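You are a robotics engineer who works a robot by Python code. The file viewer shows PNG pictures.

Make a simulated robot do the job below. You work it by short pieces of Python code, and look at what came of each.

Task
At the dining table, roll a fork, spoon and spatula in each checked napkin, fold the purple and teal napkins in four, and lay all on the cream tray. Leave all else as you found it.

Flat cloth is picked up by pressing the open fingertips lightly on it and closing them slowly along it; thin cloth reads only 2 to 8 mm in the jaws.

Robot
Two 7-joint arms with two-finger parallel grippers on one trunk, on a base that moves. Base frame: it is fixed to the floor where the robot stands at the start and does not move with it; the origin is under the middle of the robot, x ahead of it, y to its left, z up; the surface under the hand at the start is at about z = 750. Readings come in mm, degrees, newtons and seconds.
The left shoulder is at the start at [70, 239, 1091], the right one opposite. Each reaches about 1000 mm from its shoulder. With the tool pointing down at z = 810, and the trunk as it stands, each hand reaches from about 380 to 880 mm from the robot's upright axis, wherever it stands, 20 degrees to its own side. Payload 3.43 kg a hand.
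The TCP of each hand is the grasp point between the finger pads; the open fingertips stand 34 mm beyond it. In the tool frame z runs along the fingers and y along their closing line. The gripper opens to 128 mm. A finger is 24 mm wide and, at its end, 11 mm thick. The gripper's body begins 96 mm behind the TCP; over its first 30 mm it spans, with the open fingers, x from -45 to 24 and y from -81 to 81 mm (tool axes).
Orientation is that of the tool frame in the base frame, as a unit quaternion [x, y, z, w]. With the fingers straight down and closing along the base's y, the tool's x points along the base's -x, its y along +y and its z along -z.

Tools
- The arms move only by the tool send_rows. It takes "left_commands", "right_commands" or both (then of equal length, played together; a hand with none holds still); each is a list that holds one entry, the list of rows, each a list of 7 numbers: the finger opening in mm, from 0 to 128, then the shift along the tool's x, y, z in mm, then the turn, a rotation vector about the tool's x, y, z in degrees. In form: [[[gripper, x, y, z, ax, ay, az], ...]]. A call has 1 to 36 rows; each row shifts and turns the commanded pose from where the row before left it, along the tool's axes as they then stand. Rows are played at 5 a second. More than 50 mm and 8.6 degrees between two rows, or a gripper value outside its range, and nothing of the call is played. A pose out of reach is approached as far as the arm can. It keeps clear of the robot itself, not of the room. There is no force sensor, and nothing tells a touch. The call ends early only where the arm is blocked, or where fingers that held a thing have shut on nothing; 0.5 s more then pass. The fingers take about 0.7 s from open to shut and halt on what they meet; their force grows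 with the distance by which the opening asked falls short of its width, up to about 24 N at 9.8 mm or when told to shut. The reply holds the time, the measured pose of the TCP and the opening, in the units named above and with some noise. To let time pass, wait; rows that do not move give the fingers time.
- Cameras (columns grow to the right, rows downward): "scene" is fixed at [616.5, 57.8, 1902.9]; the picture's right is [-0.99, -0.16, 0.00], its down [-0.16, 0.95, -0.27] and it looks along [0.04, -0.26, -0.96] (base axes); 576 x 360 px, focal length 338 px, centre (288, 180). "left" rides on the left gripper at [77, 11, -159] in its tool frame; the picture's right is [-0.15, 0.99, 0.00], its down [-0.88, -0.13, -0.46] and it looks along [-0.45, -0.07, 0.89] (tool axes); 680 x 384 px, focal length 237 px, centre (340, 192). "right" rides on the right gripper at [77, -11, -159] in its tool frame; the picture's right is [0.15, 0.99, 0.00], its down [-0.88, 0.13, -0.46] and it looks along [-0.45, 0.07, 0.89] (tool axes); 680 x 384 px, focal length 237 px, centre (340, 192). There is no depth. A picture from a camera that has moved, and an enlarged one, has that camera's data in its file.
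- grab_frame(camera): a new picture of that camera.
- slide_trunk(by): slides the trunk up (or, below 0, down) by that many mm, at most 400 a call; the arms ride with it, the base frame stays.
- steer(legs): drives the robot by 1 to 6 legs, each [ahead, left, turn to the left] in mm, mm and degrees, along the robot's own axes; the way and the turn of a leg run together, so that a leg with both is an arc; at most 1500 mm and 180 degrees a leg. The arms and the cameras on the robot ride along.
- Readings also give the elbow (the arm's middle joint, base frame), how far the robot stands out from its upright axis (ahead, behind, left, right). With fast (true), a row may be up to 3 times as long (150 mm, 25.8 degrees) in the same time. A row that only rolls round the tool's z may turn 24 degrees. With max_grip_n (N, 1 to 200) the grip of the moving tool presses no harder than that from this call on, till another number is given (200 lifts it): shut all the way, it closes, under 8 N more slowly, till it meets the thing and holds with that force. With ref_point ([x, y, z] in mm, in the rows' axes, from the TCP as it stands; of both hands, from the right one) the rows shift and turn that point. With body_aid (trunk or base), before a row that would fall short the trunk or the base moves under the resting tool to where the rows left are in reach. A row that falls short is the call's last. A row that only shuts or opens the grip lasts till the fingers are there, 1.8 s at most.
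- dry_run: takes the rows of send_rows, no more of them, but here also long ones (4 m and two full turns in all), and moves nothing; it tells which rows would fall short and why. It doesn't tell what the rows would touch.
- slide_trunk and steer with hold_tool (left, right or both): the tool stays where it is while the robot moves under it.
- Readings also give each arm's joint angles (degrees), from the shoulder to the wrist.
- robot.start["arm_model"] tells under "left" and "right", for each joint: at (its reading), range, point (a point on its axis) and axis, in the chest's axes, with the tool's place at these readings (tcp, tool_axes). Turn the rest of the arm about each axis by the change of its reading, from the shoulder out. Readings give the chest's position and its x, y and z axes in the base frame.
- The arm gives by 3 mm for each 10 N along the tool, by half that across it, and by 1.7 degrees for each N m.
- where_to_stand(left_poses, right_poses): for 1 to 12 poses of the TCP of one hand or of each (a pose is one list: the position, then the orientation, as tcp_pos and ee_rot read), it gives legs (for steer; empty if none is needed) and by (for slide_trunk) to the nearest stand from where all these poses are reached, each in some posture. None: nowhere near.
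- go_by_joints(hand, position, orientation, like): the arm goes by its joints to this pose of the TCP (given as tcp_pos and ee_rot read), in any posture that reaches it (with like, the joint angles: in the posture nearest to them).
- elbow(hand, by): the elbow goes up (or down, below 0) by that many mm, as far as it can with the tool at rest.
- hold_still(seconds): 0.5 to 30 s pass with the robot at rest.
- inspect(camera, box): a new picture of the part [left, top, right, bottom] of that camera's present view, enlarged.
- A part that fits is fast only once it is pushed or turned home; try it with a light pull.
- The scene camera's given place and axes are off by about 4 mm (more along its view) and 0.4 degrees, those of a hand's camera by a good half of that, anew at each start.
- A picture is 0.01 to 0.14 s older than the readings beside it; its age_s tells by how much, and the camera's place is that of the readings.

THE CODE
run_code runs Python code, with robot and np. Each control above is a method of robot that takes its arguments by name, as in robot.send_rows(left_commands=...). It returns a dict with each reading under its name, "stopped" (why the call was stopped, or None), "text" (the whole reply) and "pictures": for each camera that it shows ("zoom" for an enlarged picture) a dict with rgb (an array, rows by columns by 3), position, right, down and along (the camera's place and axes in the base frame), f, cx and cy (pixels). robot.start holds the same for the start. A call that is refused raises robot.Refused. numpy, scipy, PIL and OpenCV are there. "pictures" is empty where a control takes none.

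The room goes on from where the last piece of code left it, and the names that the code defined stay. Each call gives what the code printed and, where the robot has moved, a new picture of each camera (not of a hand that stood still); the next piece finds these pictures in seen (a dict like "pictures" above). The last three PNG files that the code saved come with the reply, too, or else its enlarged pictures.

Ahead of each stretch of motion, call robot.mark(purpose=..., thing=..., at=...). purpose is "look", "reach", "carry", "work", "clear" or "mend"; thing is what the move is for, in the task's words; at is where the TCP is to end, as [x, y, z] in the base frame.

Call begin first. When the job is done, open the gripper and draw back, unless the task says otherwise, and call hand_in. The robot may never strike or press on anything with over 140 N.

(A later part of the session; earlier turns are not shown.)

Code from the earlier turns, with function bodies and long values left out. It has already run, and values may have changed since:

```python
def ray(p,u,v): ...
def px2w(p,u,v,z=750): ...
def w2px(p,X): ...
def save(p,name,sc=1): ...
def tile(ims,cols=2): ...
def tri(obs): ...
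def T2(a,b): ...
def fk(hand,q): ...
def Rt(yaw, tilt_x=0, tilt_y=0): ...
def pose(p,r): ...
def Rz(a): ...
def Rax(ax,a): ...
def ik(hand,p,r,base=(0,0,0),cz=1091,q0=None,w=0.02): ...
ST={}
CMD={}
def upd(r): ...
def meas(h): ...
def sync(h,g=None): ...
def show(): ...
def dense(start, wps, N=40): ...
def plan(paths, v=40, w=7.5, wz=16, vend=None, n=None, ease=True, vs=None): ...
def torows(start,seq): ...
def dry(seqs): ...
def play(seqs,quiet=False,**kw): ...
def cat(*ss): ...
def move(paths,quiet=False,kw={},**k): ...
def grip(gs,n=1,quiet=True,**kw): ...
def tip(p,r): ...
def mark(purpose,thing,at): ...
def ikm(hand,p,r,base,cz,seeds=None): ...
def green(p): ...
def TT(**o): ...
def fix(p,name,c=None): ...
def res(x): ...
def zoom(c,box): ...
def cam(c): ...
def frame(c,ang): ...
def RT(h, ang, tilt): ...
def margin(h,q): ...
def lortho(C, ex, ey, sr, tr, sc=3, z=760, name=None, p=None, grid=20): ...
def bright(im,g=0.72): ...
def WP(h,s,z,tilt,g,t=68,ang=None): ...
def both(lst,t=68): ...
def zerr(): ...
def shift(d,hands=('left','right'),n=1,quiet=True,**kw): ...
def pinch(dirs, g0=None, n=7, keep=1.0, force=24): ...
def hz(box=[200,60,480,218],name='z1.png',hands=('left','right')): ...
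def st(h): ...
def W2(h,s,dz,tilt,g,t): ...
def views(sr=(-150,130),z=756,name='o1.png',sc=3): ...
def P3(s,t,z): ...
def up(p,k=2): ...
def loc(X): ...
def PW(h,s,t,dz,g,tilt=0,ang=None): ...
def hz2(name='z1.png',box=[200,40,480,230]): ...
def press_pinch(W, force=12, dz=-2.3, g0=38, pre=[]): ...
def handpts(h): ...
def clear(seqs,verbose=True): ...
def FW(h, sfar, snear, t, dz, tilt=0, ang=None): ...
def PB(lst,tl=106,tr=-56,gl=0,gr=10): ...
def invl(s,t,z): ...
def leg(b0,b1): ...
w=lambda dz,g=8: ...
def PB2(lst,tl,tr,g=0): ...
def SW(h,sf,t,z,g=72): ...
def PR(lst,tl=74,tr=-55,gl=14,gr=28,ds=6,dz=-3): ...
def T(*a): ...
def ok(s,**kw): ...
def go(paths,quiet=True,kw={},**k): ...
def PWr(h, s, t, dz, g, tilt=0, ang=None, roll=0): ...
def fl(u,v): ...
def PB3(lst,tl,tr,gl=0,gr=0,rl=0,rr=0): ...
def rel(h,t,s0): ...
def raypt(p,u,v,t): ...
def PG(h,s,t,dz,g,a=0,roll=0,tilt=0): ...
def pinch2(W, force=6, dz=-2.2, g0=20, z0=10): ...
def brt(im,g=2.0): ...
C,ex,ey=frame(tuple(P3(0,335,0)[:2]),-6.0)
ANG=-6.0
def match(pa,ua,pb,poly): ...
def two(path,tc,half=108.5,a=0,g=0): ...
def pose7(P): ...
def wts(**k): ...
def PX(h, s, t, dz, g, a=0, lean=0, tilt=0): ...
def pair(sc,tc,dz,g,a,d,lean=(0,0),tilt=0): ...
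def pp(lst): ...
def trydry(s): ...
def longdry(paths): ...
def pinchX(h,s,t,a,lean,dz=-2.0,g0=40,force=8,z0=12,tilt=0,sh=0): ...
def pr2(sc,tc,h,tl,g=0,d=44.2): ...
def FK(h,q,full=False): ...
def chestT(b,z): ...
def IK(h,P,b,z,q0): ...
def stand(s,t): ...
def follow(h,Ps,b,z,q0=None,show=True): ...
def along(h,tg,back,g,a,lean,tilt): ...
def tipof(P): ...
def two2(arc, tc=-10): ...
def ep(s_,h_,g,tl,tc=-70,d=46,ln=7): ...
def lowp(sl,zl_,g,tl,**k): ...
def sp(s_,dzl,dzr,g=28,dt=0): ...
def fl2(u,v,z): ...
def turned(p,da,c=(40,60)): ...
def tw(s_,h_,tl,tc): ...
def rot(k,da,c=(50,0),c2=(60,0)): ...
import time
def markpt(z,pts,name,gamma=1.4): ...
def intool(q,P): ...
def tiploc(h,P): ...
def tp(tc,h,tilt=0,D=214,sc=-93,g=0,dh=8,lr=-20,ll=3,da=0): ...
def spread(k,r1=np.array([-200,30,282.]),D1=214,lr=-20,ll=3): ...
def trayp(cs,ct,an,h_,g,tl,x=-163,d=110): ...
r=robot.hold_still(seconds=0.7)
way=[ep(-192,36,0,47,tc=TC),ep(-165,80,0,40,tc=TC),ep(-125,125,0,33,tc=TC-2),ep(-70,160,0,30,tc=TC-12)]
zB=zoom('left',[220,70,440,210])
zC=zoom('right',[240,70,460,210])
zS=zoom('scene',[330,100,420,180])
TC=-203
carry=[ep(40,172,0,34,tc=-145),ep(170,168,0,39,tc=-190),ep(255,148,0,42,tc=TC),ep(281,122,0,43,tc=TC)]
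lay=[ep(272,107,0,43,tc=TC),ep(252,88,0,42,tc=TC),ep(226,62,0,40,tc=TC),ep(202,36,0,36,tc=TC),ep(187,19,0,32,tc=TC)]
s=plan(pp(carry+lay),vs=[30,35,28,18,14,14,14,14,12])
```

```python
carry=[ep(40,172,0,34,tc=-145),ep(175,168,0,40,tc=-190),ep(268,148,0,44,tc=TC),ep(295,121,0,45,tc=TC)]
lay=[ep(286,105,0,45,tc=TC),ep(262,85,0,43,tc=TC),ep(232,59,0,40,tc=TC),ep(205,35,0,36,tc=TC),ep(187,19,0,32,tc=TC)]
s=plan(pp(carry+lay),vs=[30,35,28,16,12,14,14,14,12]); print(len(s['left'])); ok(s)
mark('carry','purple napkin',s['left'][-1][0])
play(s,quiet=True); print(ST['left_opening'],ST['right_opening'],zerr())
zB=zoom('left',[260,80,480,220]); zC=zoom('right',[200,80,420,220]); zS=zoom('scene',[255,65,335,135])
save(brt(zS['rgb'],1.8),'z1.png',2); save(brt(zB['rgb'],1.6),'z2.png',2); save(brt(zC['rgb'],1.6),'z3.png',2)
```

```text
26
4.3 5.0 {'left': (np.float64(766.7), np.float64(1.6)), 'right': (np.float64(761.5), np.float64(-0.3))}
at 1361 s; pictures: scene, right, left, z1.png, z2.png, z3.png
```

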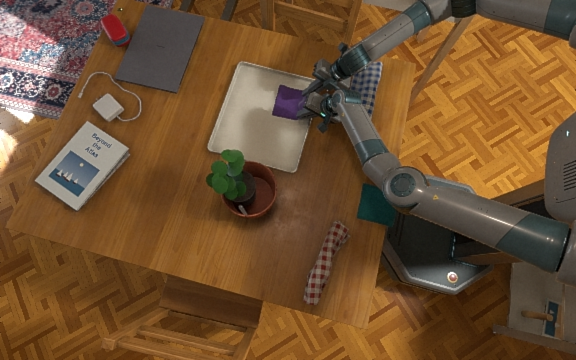

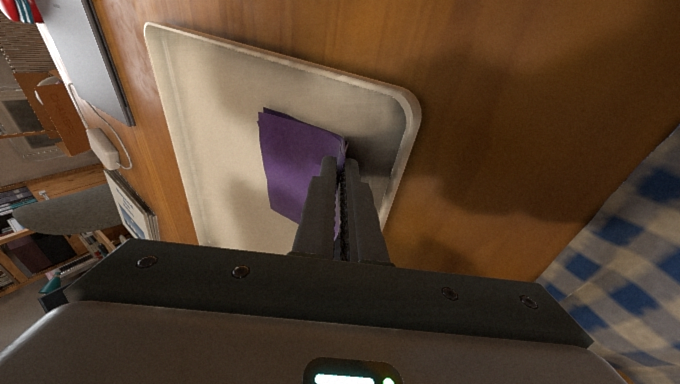

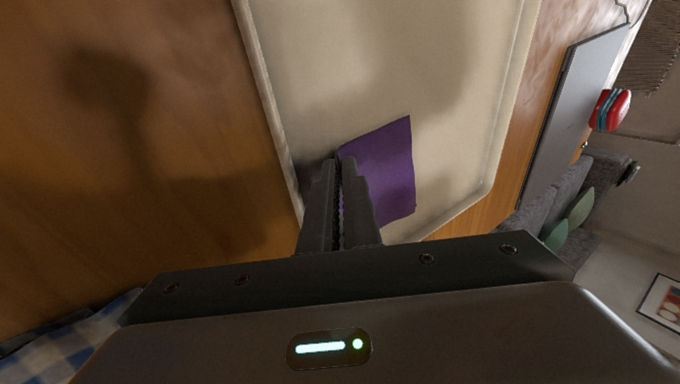

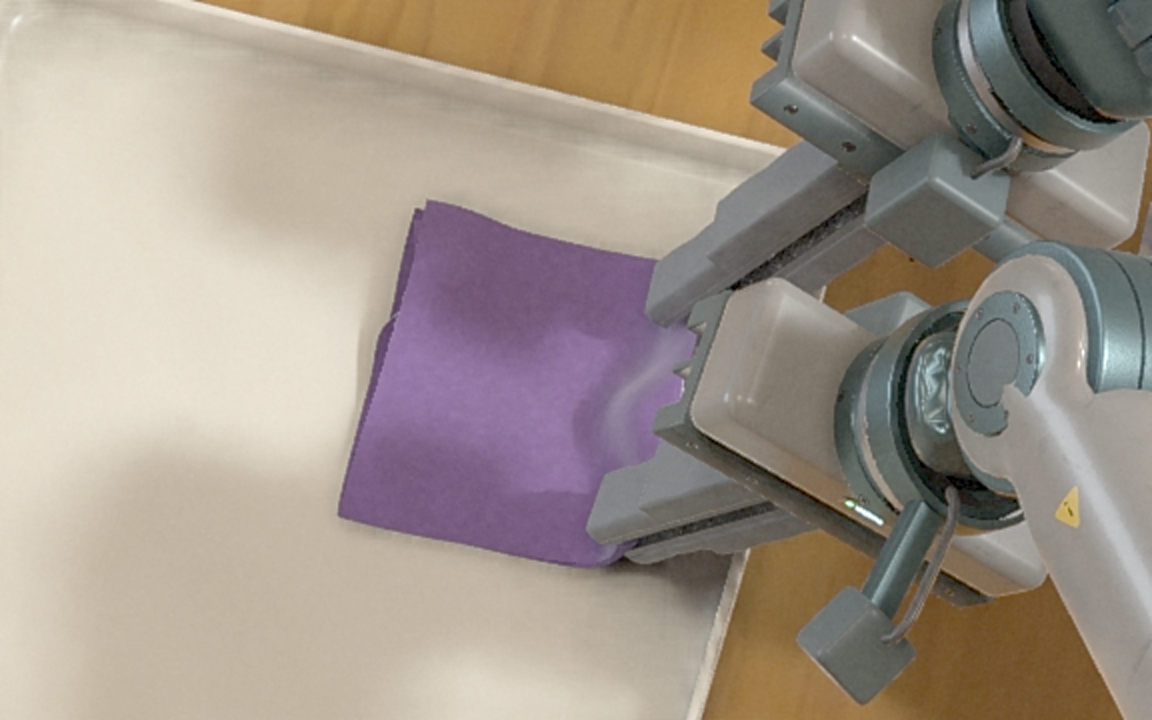

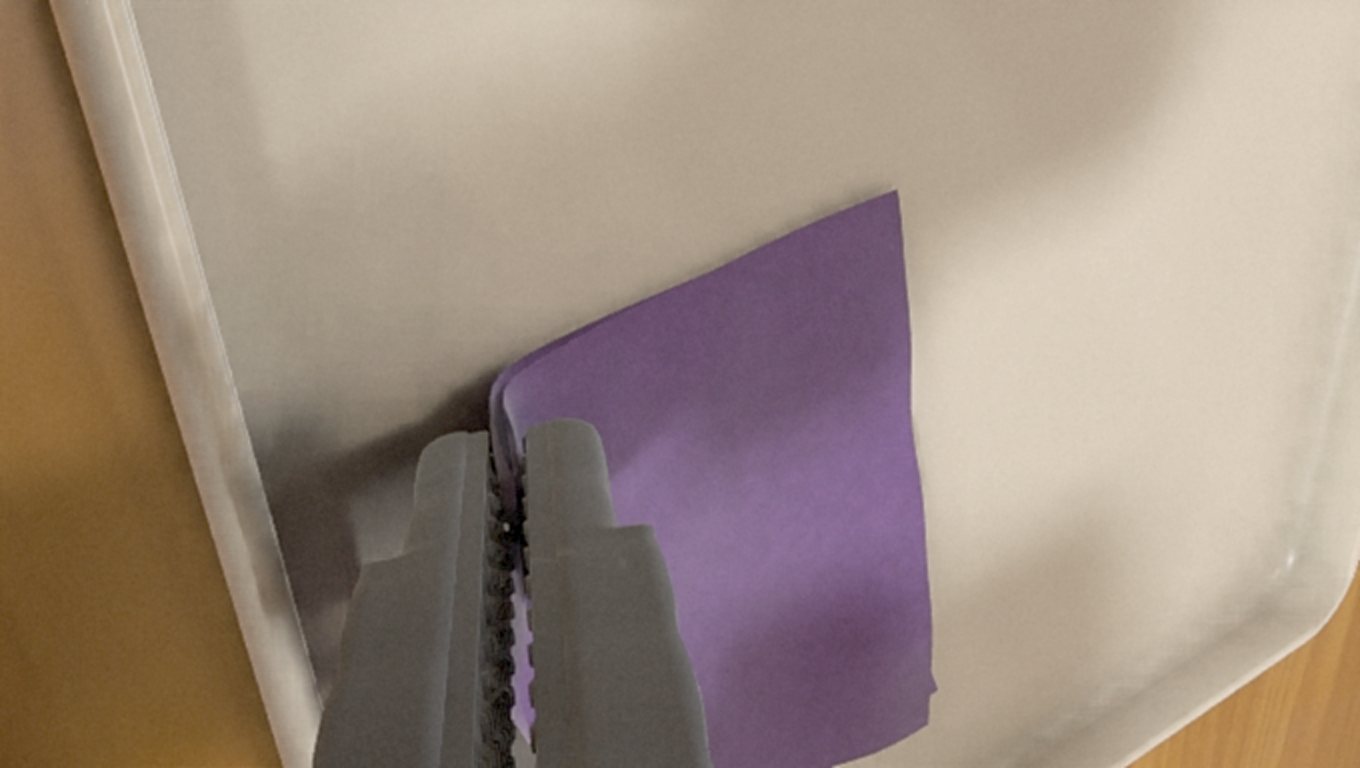

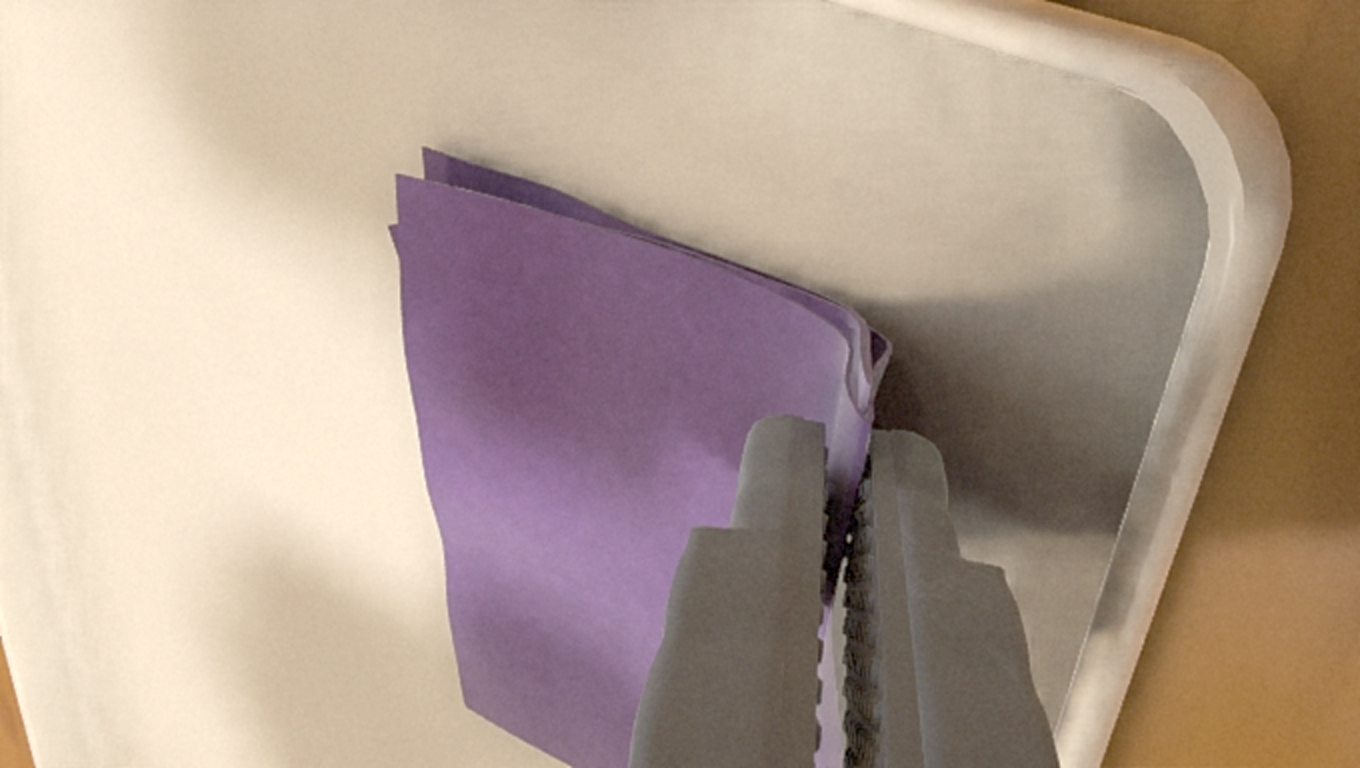

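```python
s1=cat(plan(pp([ep(186,19,20,32,tc=TC)]),n=3),plan(pp([ep(168,47,24,32,tc=TC),ep(140,80,30,30,tc=TC+10)]),vs=[12,24])); ok(s1)
mark('clear','purple napkin',s1['left'][-1][0]); play(s1,quiet=True)
zC=zoom('right',[200,80,380,200]); zB=zoom('left',[300,80,480,200])
TC=88
way=[ep(0,100,42,27,tc=-90,d=50),ep(-130,92,52,26,tc=30,d=52),ep(-215,60,56,29,tc=TC-8,d=52),ep(-251,28,60,44,tc=TC),ep(-252,-6,62,52,tc=TC),lowp(-241,-34,68,51,tc=TC)]
s2=plan(pp(way),vs=[45,45,38,25,20,16]); print(len(s2['left'])); ok(s2)
mark('reach','teal napkin',s2['left'][-1][0]); play(s2,quiet=True)
save(tile([brt(zB['rgb'],1.5),brt(zC['rgb'],1.5)]),'z0.png')
zB=zoom('left',[260,90,480,230]); zC=zoom('right',[200,90,420,230]); zS=zoom('scene',[262,75,322,130])
save(brt(zS['rgb'],1.5),'z1.png',2); save(tile([brt(zB['rgb'],1.6),brt(zC['rgb'],1.6)]),'z2.png')
```

```text
19
at 1369 s; pictures: scene, right, left, z0.png, z1.png, z2.png
```

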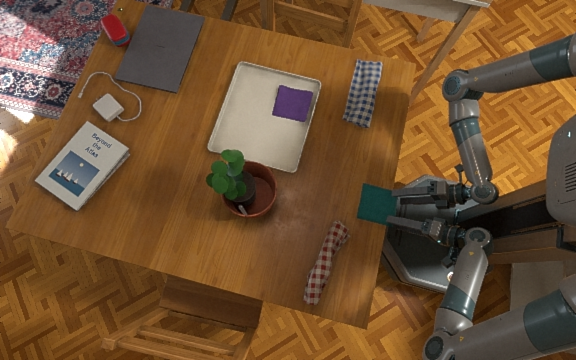

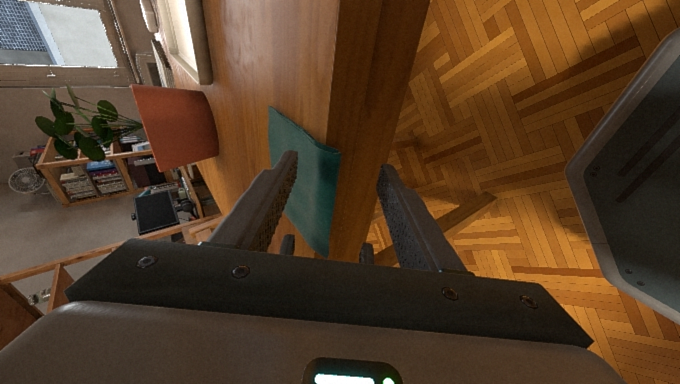

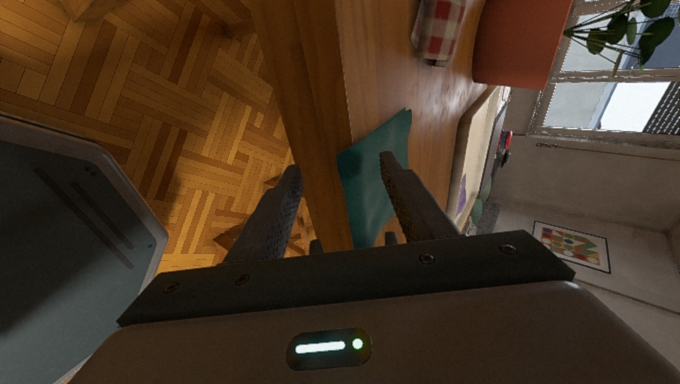

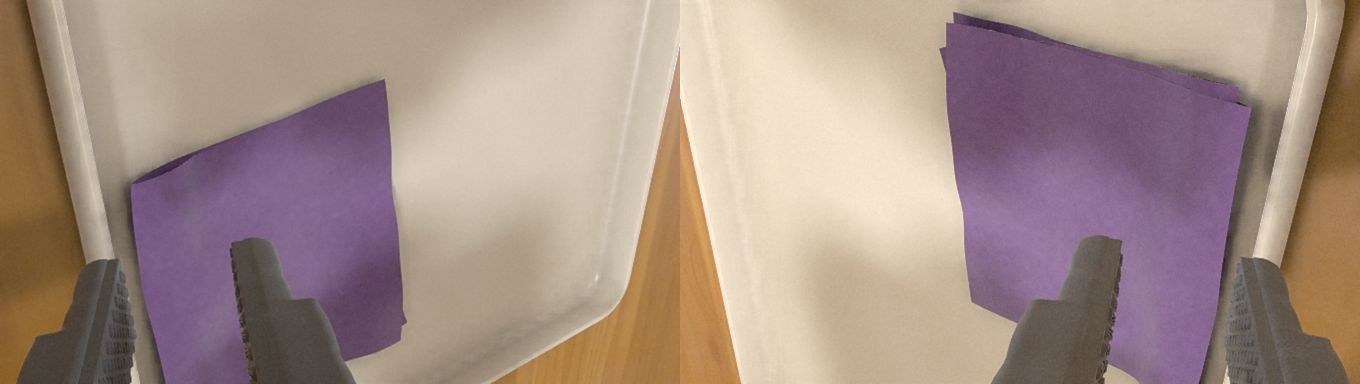

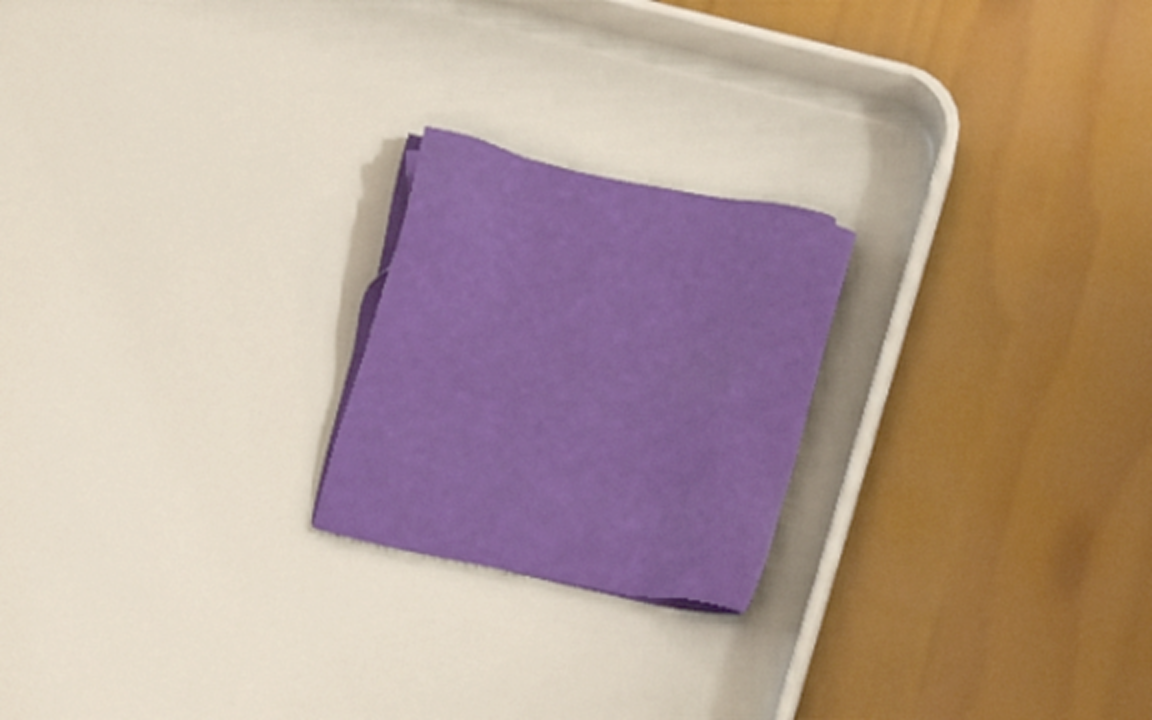

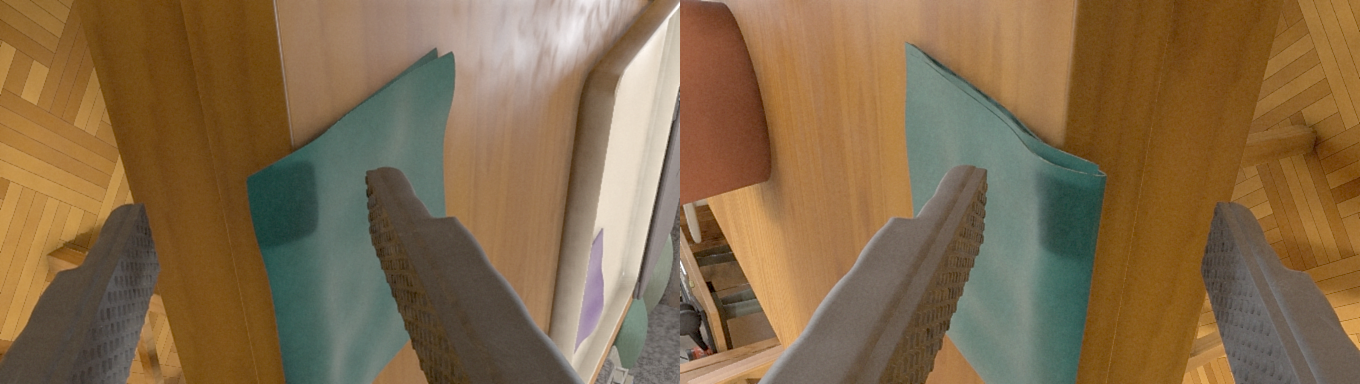

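```python
way=[lowp(-206.5,-34,68,51,tc=TC),lowp(-206.5,-10,52,51,tc=TC),lowp(-206,4,38,51,tc=TC),lowp(-200.5,7,28,51,tc=TC),lowp(-200.5,8,0,51,tc=TC)]
s=plan(pp(way),vs=[12,8,6,4,3]); ok(s)
mark('reach','teal napkin',s['left'][-1][0])
play(s,quiet=True,max_grip_n=9); r=robot.hold_still(seconds=1.5); upd(r)
print(ST['left_opening'],ST['right_opening'],zerr())
zB=zoom('left',[280,100,440,210]); zC=zoom('right',[240,100,400,210]); zS=zoom('scene',[345,175,415,235])
save(brt(zS['rgb'],1.8),'z1.png',2); save(tile([brt(zB['rgb'],1.6),brt(zC['rgb'],1.6)]),'z2.png')
```

```text
4.3 5.0 {'left': (np.float64(747.6), np.float64(0.9)), 'right': (np.float64(744.2), np.float64(0.8))}
at 1374 s; pictures: scene, right, left, z1.png, z2.png
```

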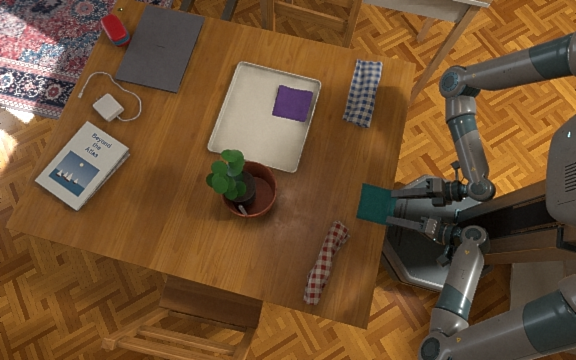

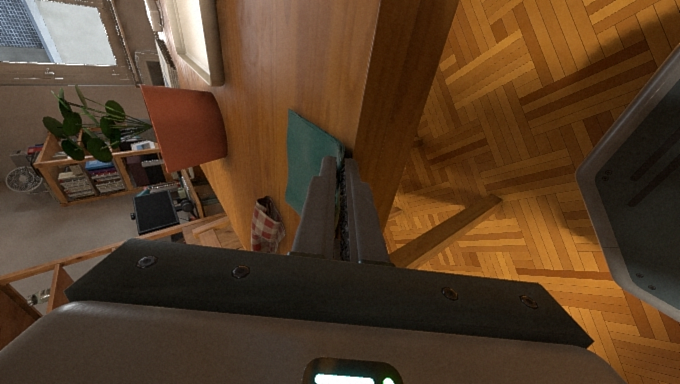

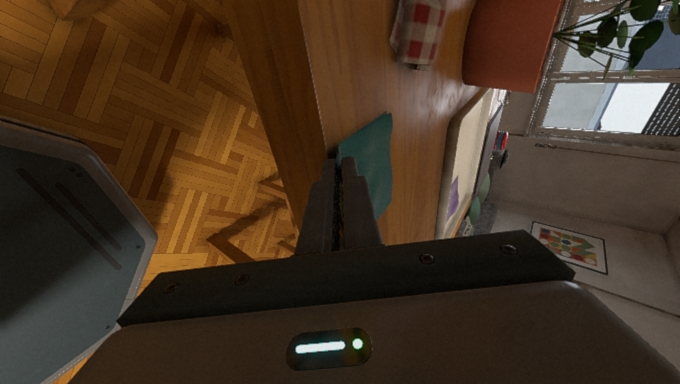

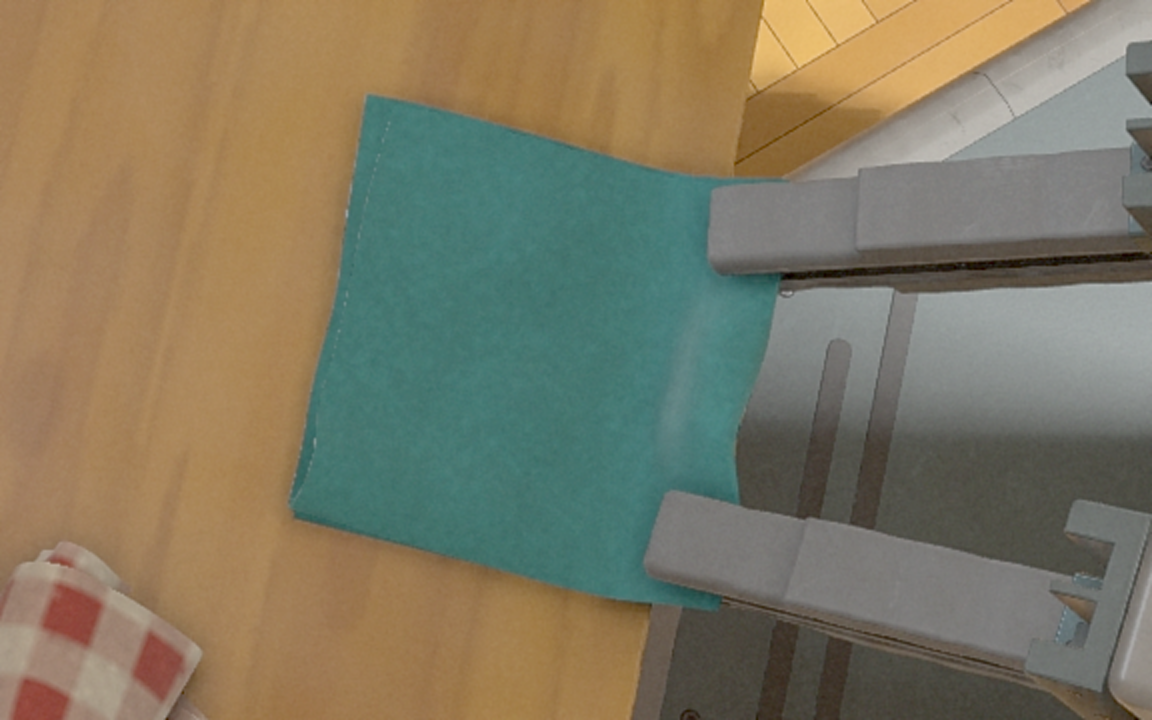

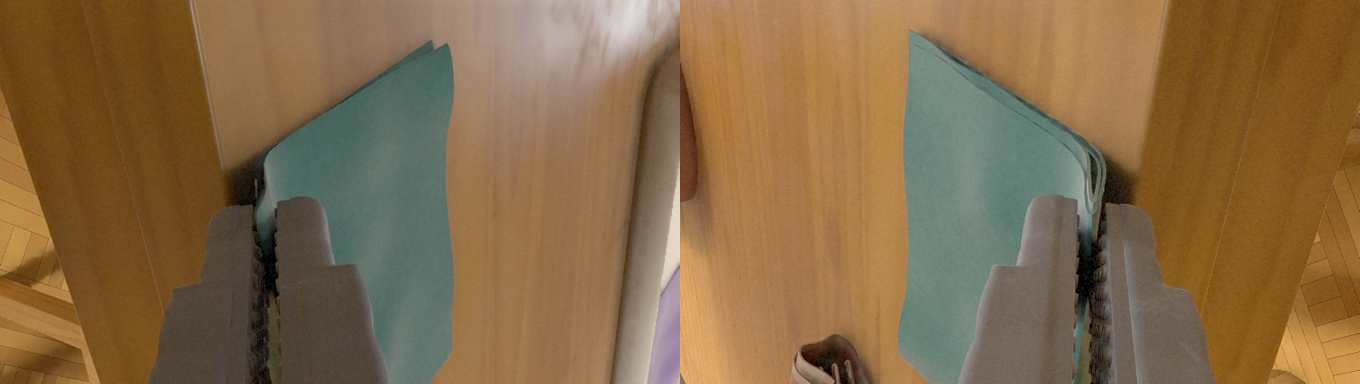

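```python
T1=-52
lift=[ep(-192,36,0,47,tc=TC),ep(-165,80,0,40,tc=TC),ep(-125,125,0,33,tc=TC-3),ep(-60,160,0,30,tc=TC-25)]
carry=[ep(60,172,0,33,tc=5),ep(175,168,0,37,tc=-40),ep(268,148,0,40,tc=T1),ep(295,120,0,41,tc=T1)]
lay=[ep(286,104,0,41,tc=T1),ep(262,84,0,40,tc=T1),ep(232,58,0,38,tc=T1),ep(205,35,0,35,tc=T1),ep(186,19,0,32,tc=T1)]
s=plan(pp(lift+carry+lay),vs=[12,17,22,26,32,35,28,16,12,14,14,14,12]); print(len(s['left'])); c=clear(s); assert c['left']['pot']>30 and c['left']['leaves']>25
s1={h:v[:20] for h,v in s.items()}; s2={h:v[20:] for h,v in s.items()}
longdry(s) if len(s['left'])>36 else ok(s)
```

```text
38
{'left': {'pot': 77, 'leaves': 52, 'body_z': 32}, 'right': {'pot': 171, 'leaves': 172, 'body_z': 29}}
at 1374 s; pictures: scene
```

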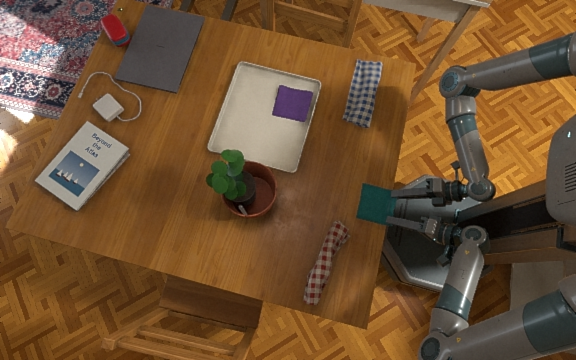

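```python
s=plan(pp(lift+carry+lay),vs=[13,19,24,30,36,38,30,17,13,15,15,15,12]); print(len(s['left'])); assert len(s['left'])<=36; ok(s)
mark('carry','teal napkin',s['left'][-1][0])
play(s,quiet=True); print(ST['left_opening'],ST['right_opening'],zerr())
zB=zoom('left',[260,80,480,220]); zC=zoom('right',[200,80,420,220]); zS=zoom('scene',[245,105,325,175])
save(brt(zS['rgb'],1.8),'z1.png',2); save(brt(zB['rgb'],1.6),'z2.png',2); save(brt(zC['rgb'],1.6),'z3.png',2)
```

```text
35
4.3 5.3 {'left': (np.float64(767.3), np.float64(2.2)), 'right': (np.float64(763.2), np.float64(1.4))}
at 1382 s; pictures: scene, right, left, z1.png, z2.png, z3.png
```

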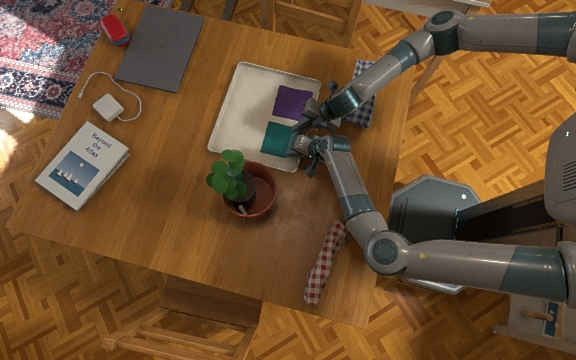

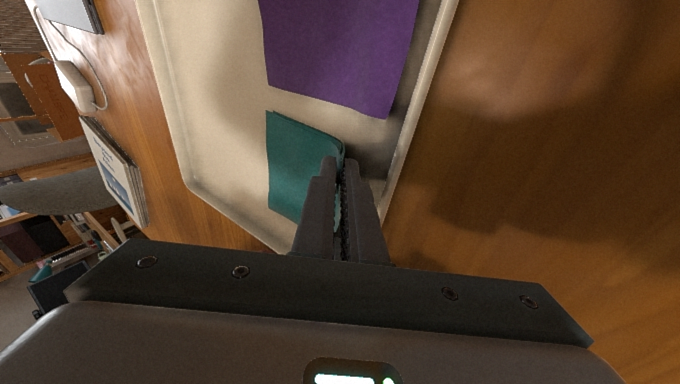

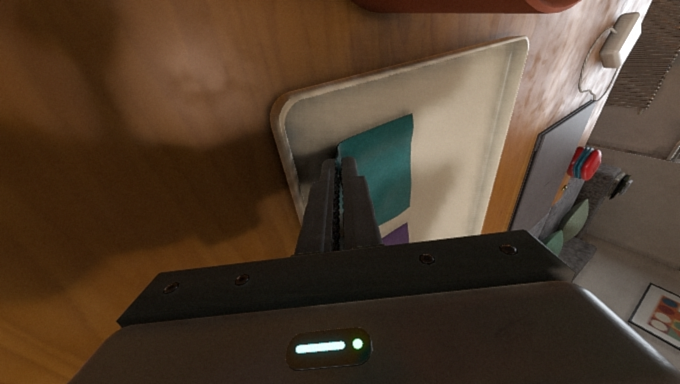

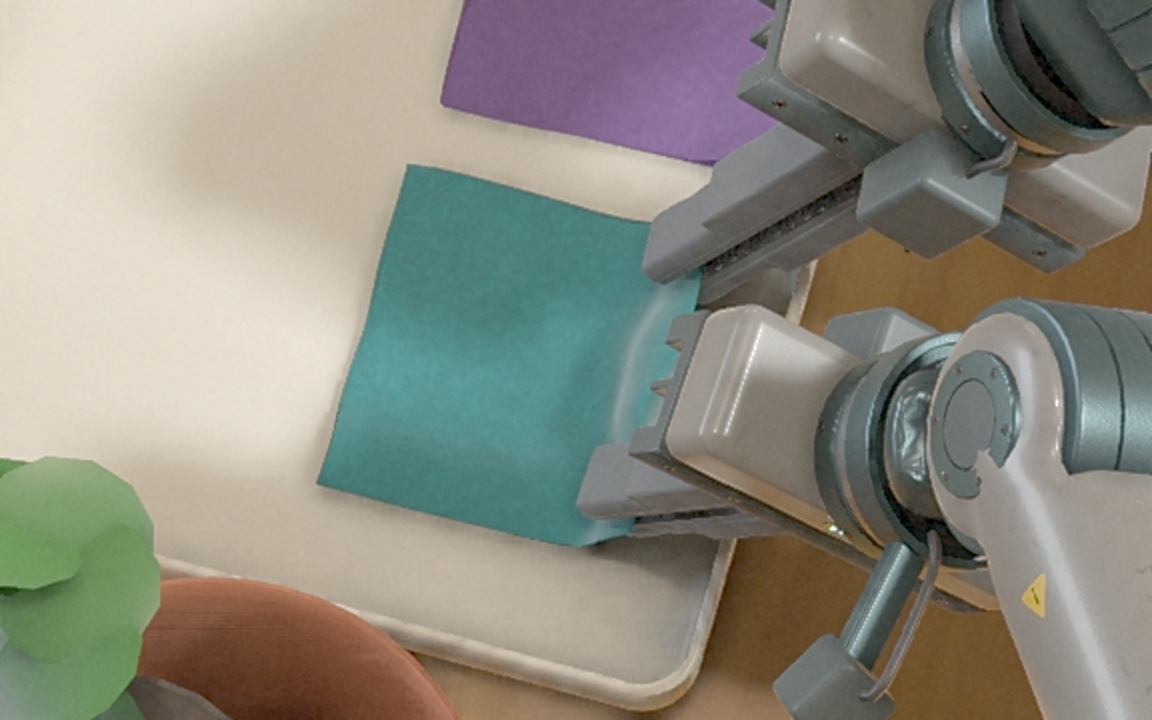

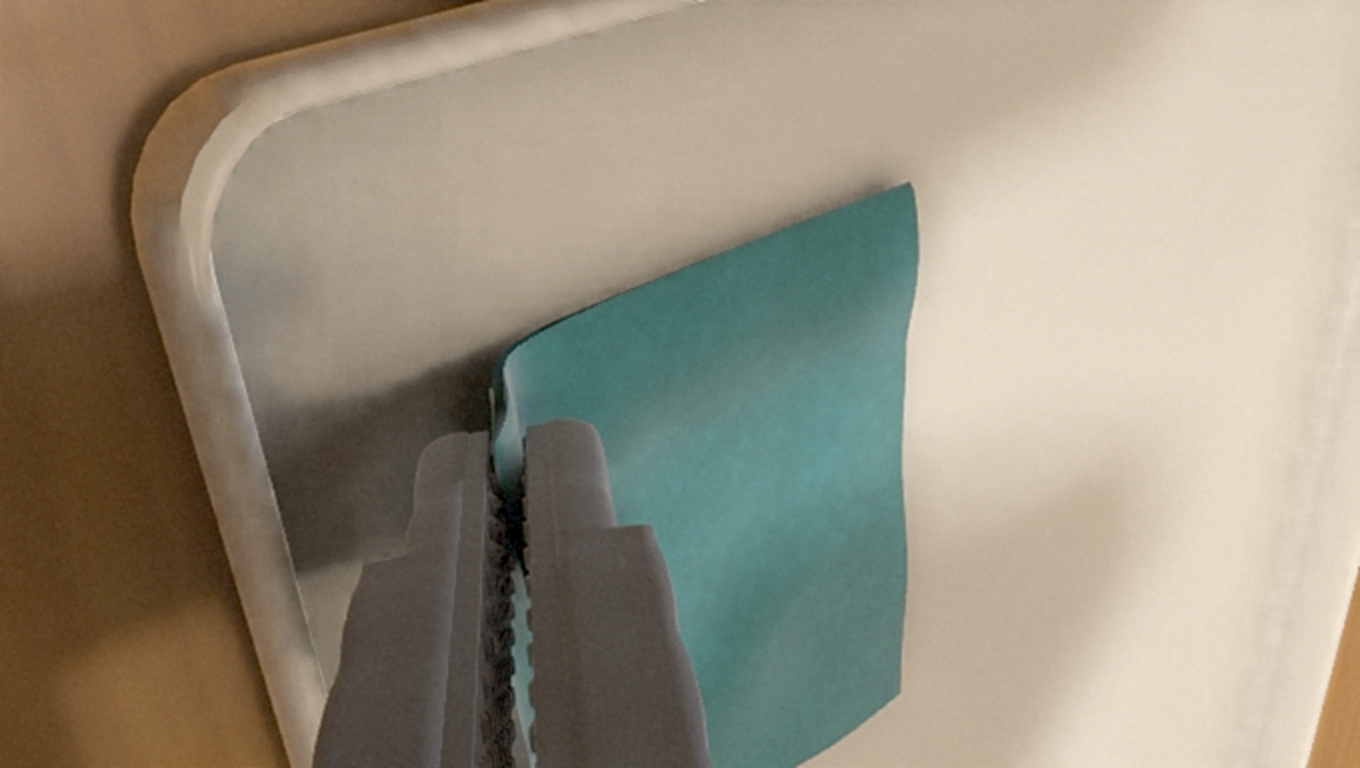

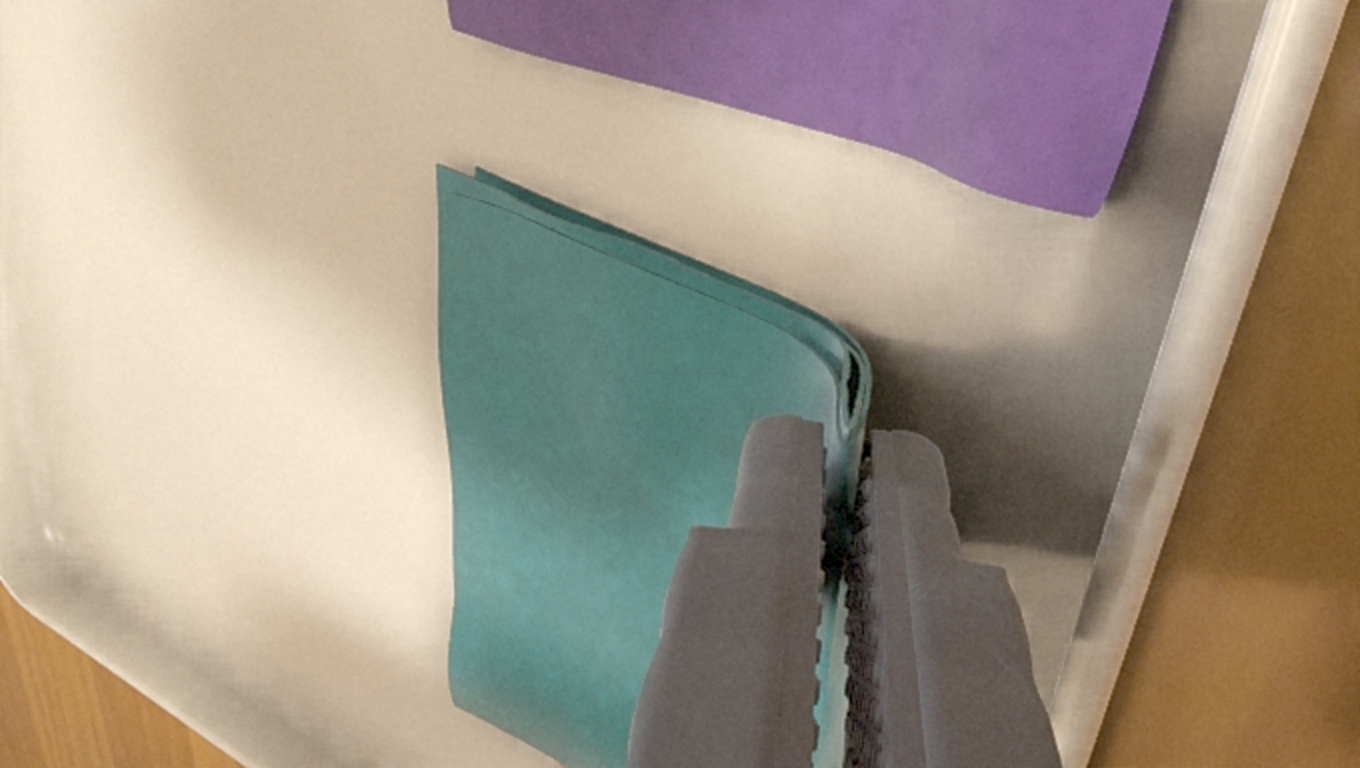

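```python
s1=cat(plan(pp([ep(185,19,20,32,tc=T1)]),n=3),plan(pp([ep(167,47,24,32,tc=T1),ep(130,90,34,24,tc=T1-12,d=50,ln=6),ep(70,135,50,10,tc=T1-45,d=60,ln=3)]),vs=[12,24,35])); ok(s1)
mark('clear','teal napkin',s1['left'][-1][0]); play(s1,quiet=True)
zS=zoom('scene',[245,80,335,170]); save(brt(zS['rgb'],1.5),'z1.png',2)
lortho(C,ex,ey,(-110,70),(-500,-150),3.5,762,name='o1.png')
```

```text
at 1386 s; pictures: scene, right, left, z1.png, o1.png
```

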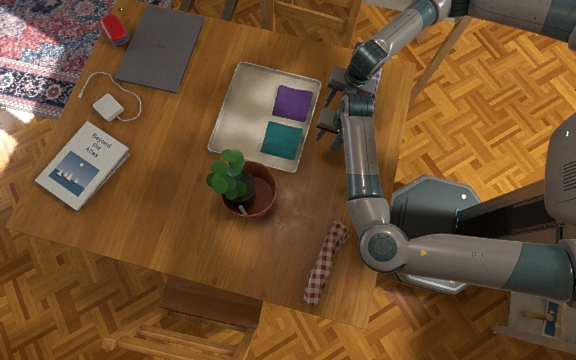

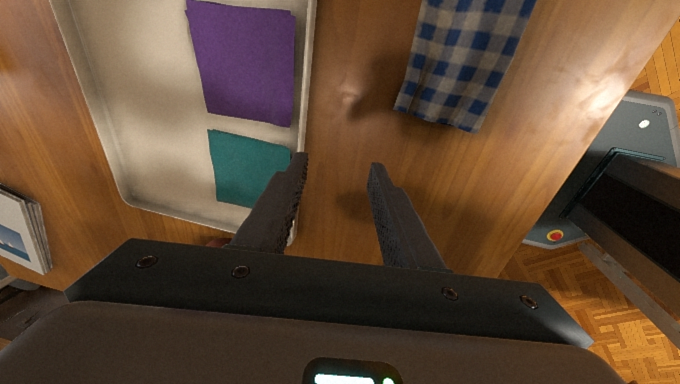

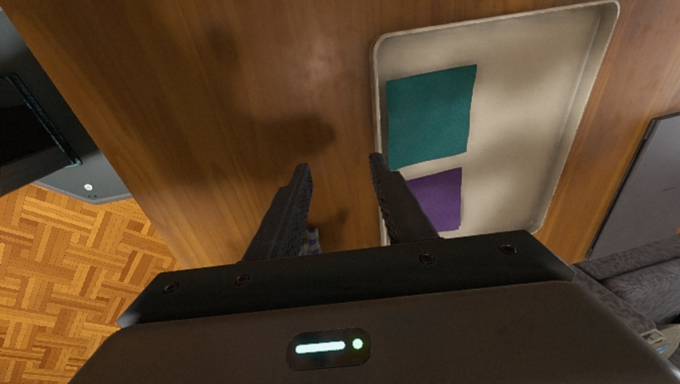

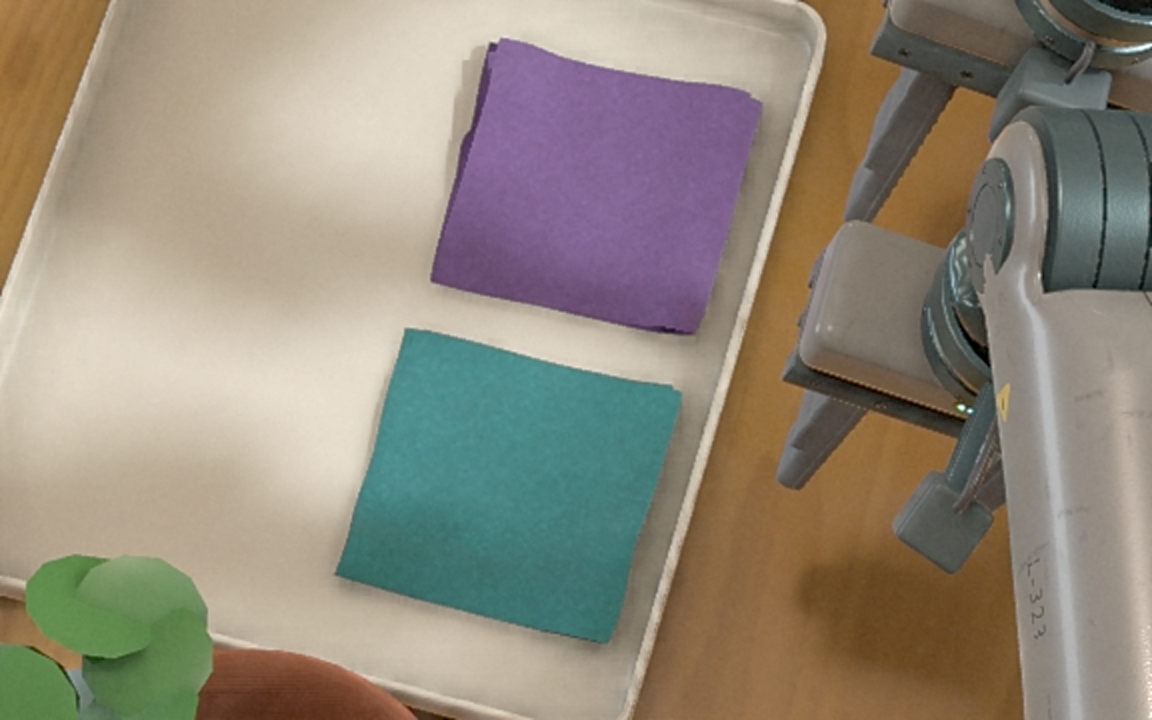

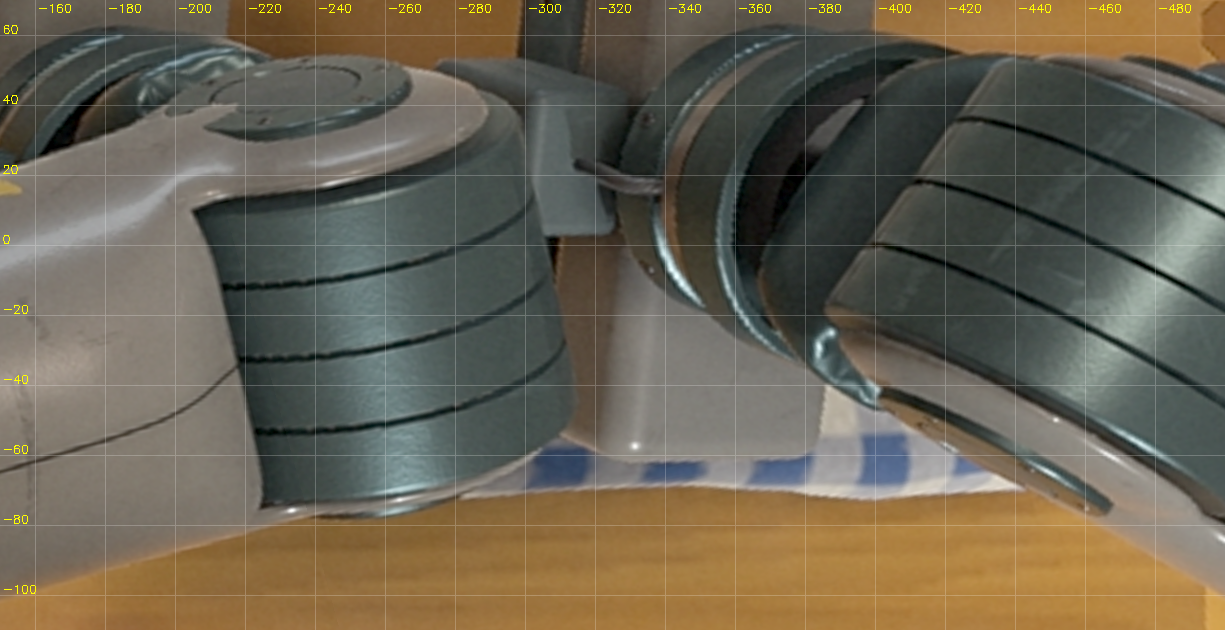

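```python
print(ST['robot x, y, heading'],ST['chest position'],ST['left_joint angles'],ST['right_joint angles'])
pr=cam('right'); 
for q in (purple_far:=[(431,281),(405,329),(336,574),(490,43)]): print(loc(px2w(zS,q[0]/2,q[1]/2,757)))
```

```text
[-79.8, -268.7, -6.2] [-75.5, -269.7, 1321.2] [67.9, 11.0, -82.9, 85.0, 59.0, -84.7, -17.2] [60.6, 33.1, -72.4, 97.2, 58.8, -85.2, -31.0]
[ 286.8 -138.2    7. ]
[ 291.7 -111.5    7. ]
[288.2  12.8   7. ]
[ 294.1 -265.9    7. ]
at 1386 s; pictures: none, as the robot has not moved
```

```python
def standb(s_,t_,yaw=0): p=P3(s_,t_,0); return [p[0],p[1],ANG+yaw]
def evalpath(keys,b,z,q0s=None):
    worst=0; out={}
    for h in ('left','right'):
        q=np.array((q0s or {}).get(h,ST[h+'_joint angles']),float); es=[]; qs=[]
        for k in keys:
            q,e=IK(h,k[h],b,z,q); es.append(e); qs.append(q.round())
        out[h]=(np.round(es,1),qs); worst=max(worst,max(es))
    return worst,out
keysB=[pair(60,-250,100,50,0,65),pair(-42,-320,60,60,0,65),pair(-42,-320,1,10,0,65),pair(-30,-310,85,10,0,65),pair(170,-215,90,10,0,65,(0,0),4),pair(370,-125,60,10,0,65,(0,0),10),pair(420,-125,5,10,0,65,(0,0),10)]
t0=time.time()
for sb,tb,yaw in [(-400,-45,0),(-400,-45,-20),(-370,-45,-20),(-440,-130,-10),(-420,-110,-20),(-370,-45,-35)]:
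    for z in (1120,1220,1320):
        w,o=evalpath(keysB,standb(sb,tb,yaw),z); 
        print(sb,tb,yaw,z,round(w),o['left'][0].round(),o['right'][0].round(),round(np.hypot(sb+178,tb+380)))
print(time.time()-t0)
```

```text
-400 -45 0 1120 18 [0. 0. 0. 0. 0. 0. 0.] [ 0. 18.  7. 13.  0.  0.  0.] 402
-400 -45 0 1220 3 [0. 0. 0. 0. 0. 0. 3.] [0. 0. 0. 0. 0. 0. 0.] 402
-400 -45 0 1320 29 [ 0.  0.  0.  0.  0.  0. 29.] [0. 0. 0. 0. 0. 0. 1.] 402
-400 -45 -20 1120 26 [0. 0. 0. 0. 0. 0. 0.] [ 0.  0.  0.  0.  0.  0. 26.] 402
-400 -45 -20 1220 42 [0. 0. 0. 0. 0. 0. 0.] [ 0.  0.  0.  0.  0.  0. 42.] 402
-400 -45 -20 1320 68 [0. 0. 0. 0. 0. 0. 0.] [ 0.  0.  0.  0.  0. 14. 68.] 402
-370 -45 -20 1120 3 [0. 0. 0. 0. 0. 0. 0.] [0. 0. 0. 0. 0. 0. 3.] 386
-370 -45 -20 1220 19 [0. 0. 0. 0. 0. 0. 0.] [ 0.  0.  0.  0.  0.  0. 18.] 386
-370 -45 -20 1320 45 [0. 0. 0. 0. 0. 0. 0.] [ 0.  0.  0.  0.  0.  0. 45.] 386
-440 -130 -10 1120 35 [0. 0. 0. 0. 0. 0. 0.] [ 0.  0.  0.  0.  0.  0. 35.] 362
-440 -130 -10 1220 51 [0. 0. 0. 0. 0. 0. 0.] [ 0.  0.  0.  0.  0.  2. 51.] 362
-440 -130 -10 1320 77 [0. 0. 0. 0. 0. 0. 7.] [ 0.  0.  0.  0.  0. 23. 77.] 362
-420 -110 -20 1120 56 [0. 0. 0. 0. 0. 0. 0.] [ 0.  0.  0.  0.  0. 14. 56.] 363
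-420 -110 -20 1220 70 [0. 0. 0. 0. 0. 0. 0.] [ 0.  0.  0.  0.  0. 23. 70.] 363
-420 -110 -20 1320 95 [0. 0. 0. 0. 0. 0. 0.] [ 0.  0.  0.  0.  0. 42. 95.] 363
-370 -45 -35 1120 80 [0. 0. 0. 0. 0. 0. 0.] [ 0.  0.  0.  0.  0. 40. 80.] 386
-370 -45 -35 1220 92 [0. 0. 0. 0. 0. 0. 0.] [ 0.  0.  0.  0.  0. 47. 92.] 386
-370 -45 -35 1320 113 [0. 0. 0. 0. 0. 0. 0.] [  0.   0.   0.   0.   0.  62. 113.] 386
6.053452968597412
at 1386 s; pictures: none, as the robot has not moved
```

```python
b0=ST['robot x, y, heading']; z0=ST['chest position'][2]
def rel(q,b1,z1,b0=b0,z0=z0):
    # the pose that, from stand b0, has the same arm posture as q has from stand b1
    Rr=Rz(b0[2]-b1[2]); out={}
    for h,(p,r_,g) in q.items(): out[h]=(Rr.apply(p-np.array([b1[0],b1[1],z1]))+np.array([b0[0],b0[1],z0]),Rr*r_,g)
    return out
bB=standb(-385,-45,-2); zB_=1220
keys=[pair(-30,-305,110,64,0,65)]+keysB[1:]
qs=[rel(k,bB,zB_) for k in keys]
s=plan(pp([pair(-70,-190,180,56,0,64,(1,1),3)]+qs),v=48,w=8); print(len(s['left'])); print(trydry(s))
w,o=evalpath(keys,bB,zB_); print(w); print(o['left'][1]); print(o['right'][1])
```

```text
24
every row is in reach
9.497951978802021
[array([  66.,  -10.,  -84.,  106.,   69., -105.,   24.]), array([  62.,  -11.,  -89.,  102.,   64., -101.,   23.]), array([ 58., -10., -94.,  98.,  60., -96.,  20.]), array([  64.,  -10.,  -87.,  104.,   67., -103.,   22.]), array([ 71.,   5., -83.,  92.,  67., -96.,  -3.]), array([ 74.,   7., -83.,  62.,  65., -81., -33.]), array([ 72.,  -2., -83.,  35.,  66., -72., -48.])]
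[array([ 59.,  68., -74., 141.,  74., -91., -21.]), array([ 53.,  71., -78., 141.,  64., -85., -22.]), array([ 47.,  68., -81., 136.,  56., -80., -23.]), array([ 56.,  69., -76., 141.,  69., -88., -21.]), array([ 66.,  44., -76., 112.,  70., -92., -26.]), array([ 71.,  20., -78.,  70.,  64., -82., -43.]), array([ 69.,  11., -79.,  47.,  65., -73., -55.])]
at 1386 s; pictures: scene
```

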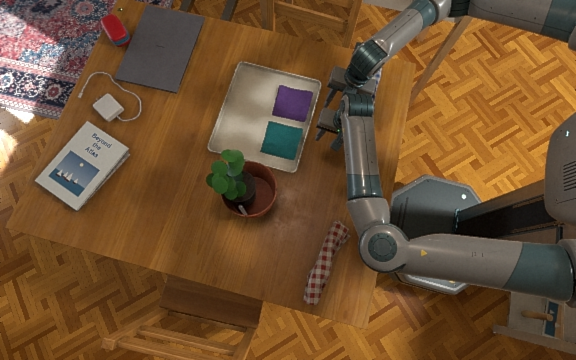

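```python
bB=standb(-390,-45,-3); zB_=1230
q=rel(pair(-20,-312,95,64,0,66),bB,zB_)
s=plan(pp([pair(-70,-190,175,56,0,64,(1,1),3),q]),v=48,w=8); ok(s); print(loc(tipof(q['left'])),loc(tipof(q['right'])))
mark('reach','blue checked napkin',PX('left',-20,-246,95,64)[0])
play(s,quiet=True,max_grip_n=200)
r=robot.steer(legs=[leg(ST['robot x, y, heading'],bB)]); upd(r); print(r['stopped'],ST['robot x, y, heading'],bB)
r=robot.slide_trunk(by=float(zB_-ST['chest position'][2])); upd(r); print(r['stopped'],ST['chest position']); sync('left',64); sync('right',64)
print(loc(tipof(CMD['left'])),loc(tipof(CMD['right'])))
pl=cam('left'); pr=cam('right')
save(brt(pl['rgb'],1.2),'z1.png',2); save(brt(pr['rgb'],1.2),'z2.png',2)
a=lortho(C,ex,ey,(-110,70),(-330,-150),3.5,762,p=pl); b=lortho(C,ex,ey,(-110,70),(-500,-310),3.5,762,p=pr); save(tile([a,b]),'o1.png')
```

```text
[-199.9 -181.5  187.7] [-193.5 -313.3  184.4]
None [98.5, -337.4, -8.9] [np.float64(103.6587720805282), np.float64(-334.43350587807936), -9.0]
None [102.7, -341.4, 1229.3]
[ -22.7 -251.7   96.9] [ -22.7 -383.9   92.2]
at 1392 s; pictures: scene, right, left, z1.png, z2.png, o1.png
```

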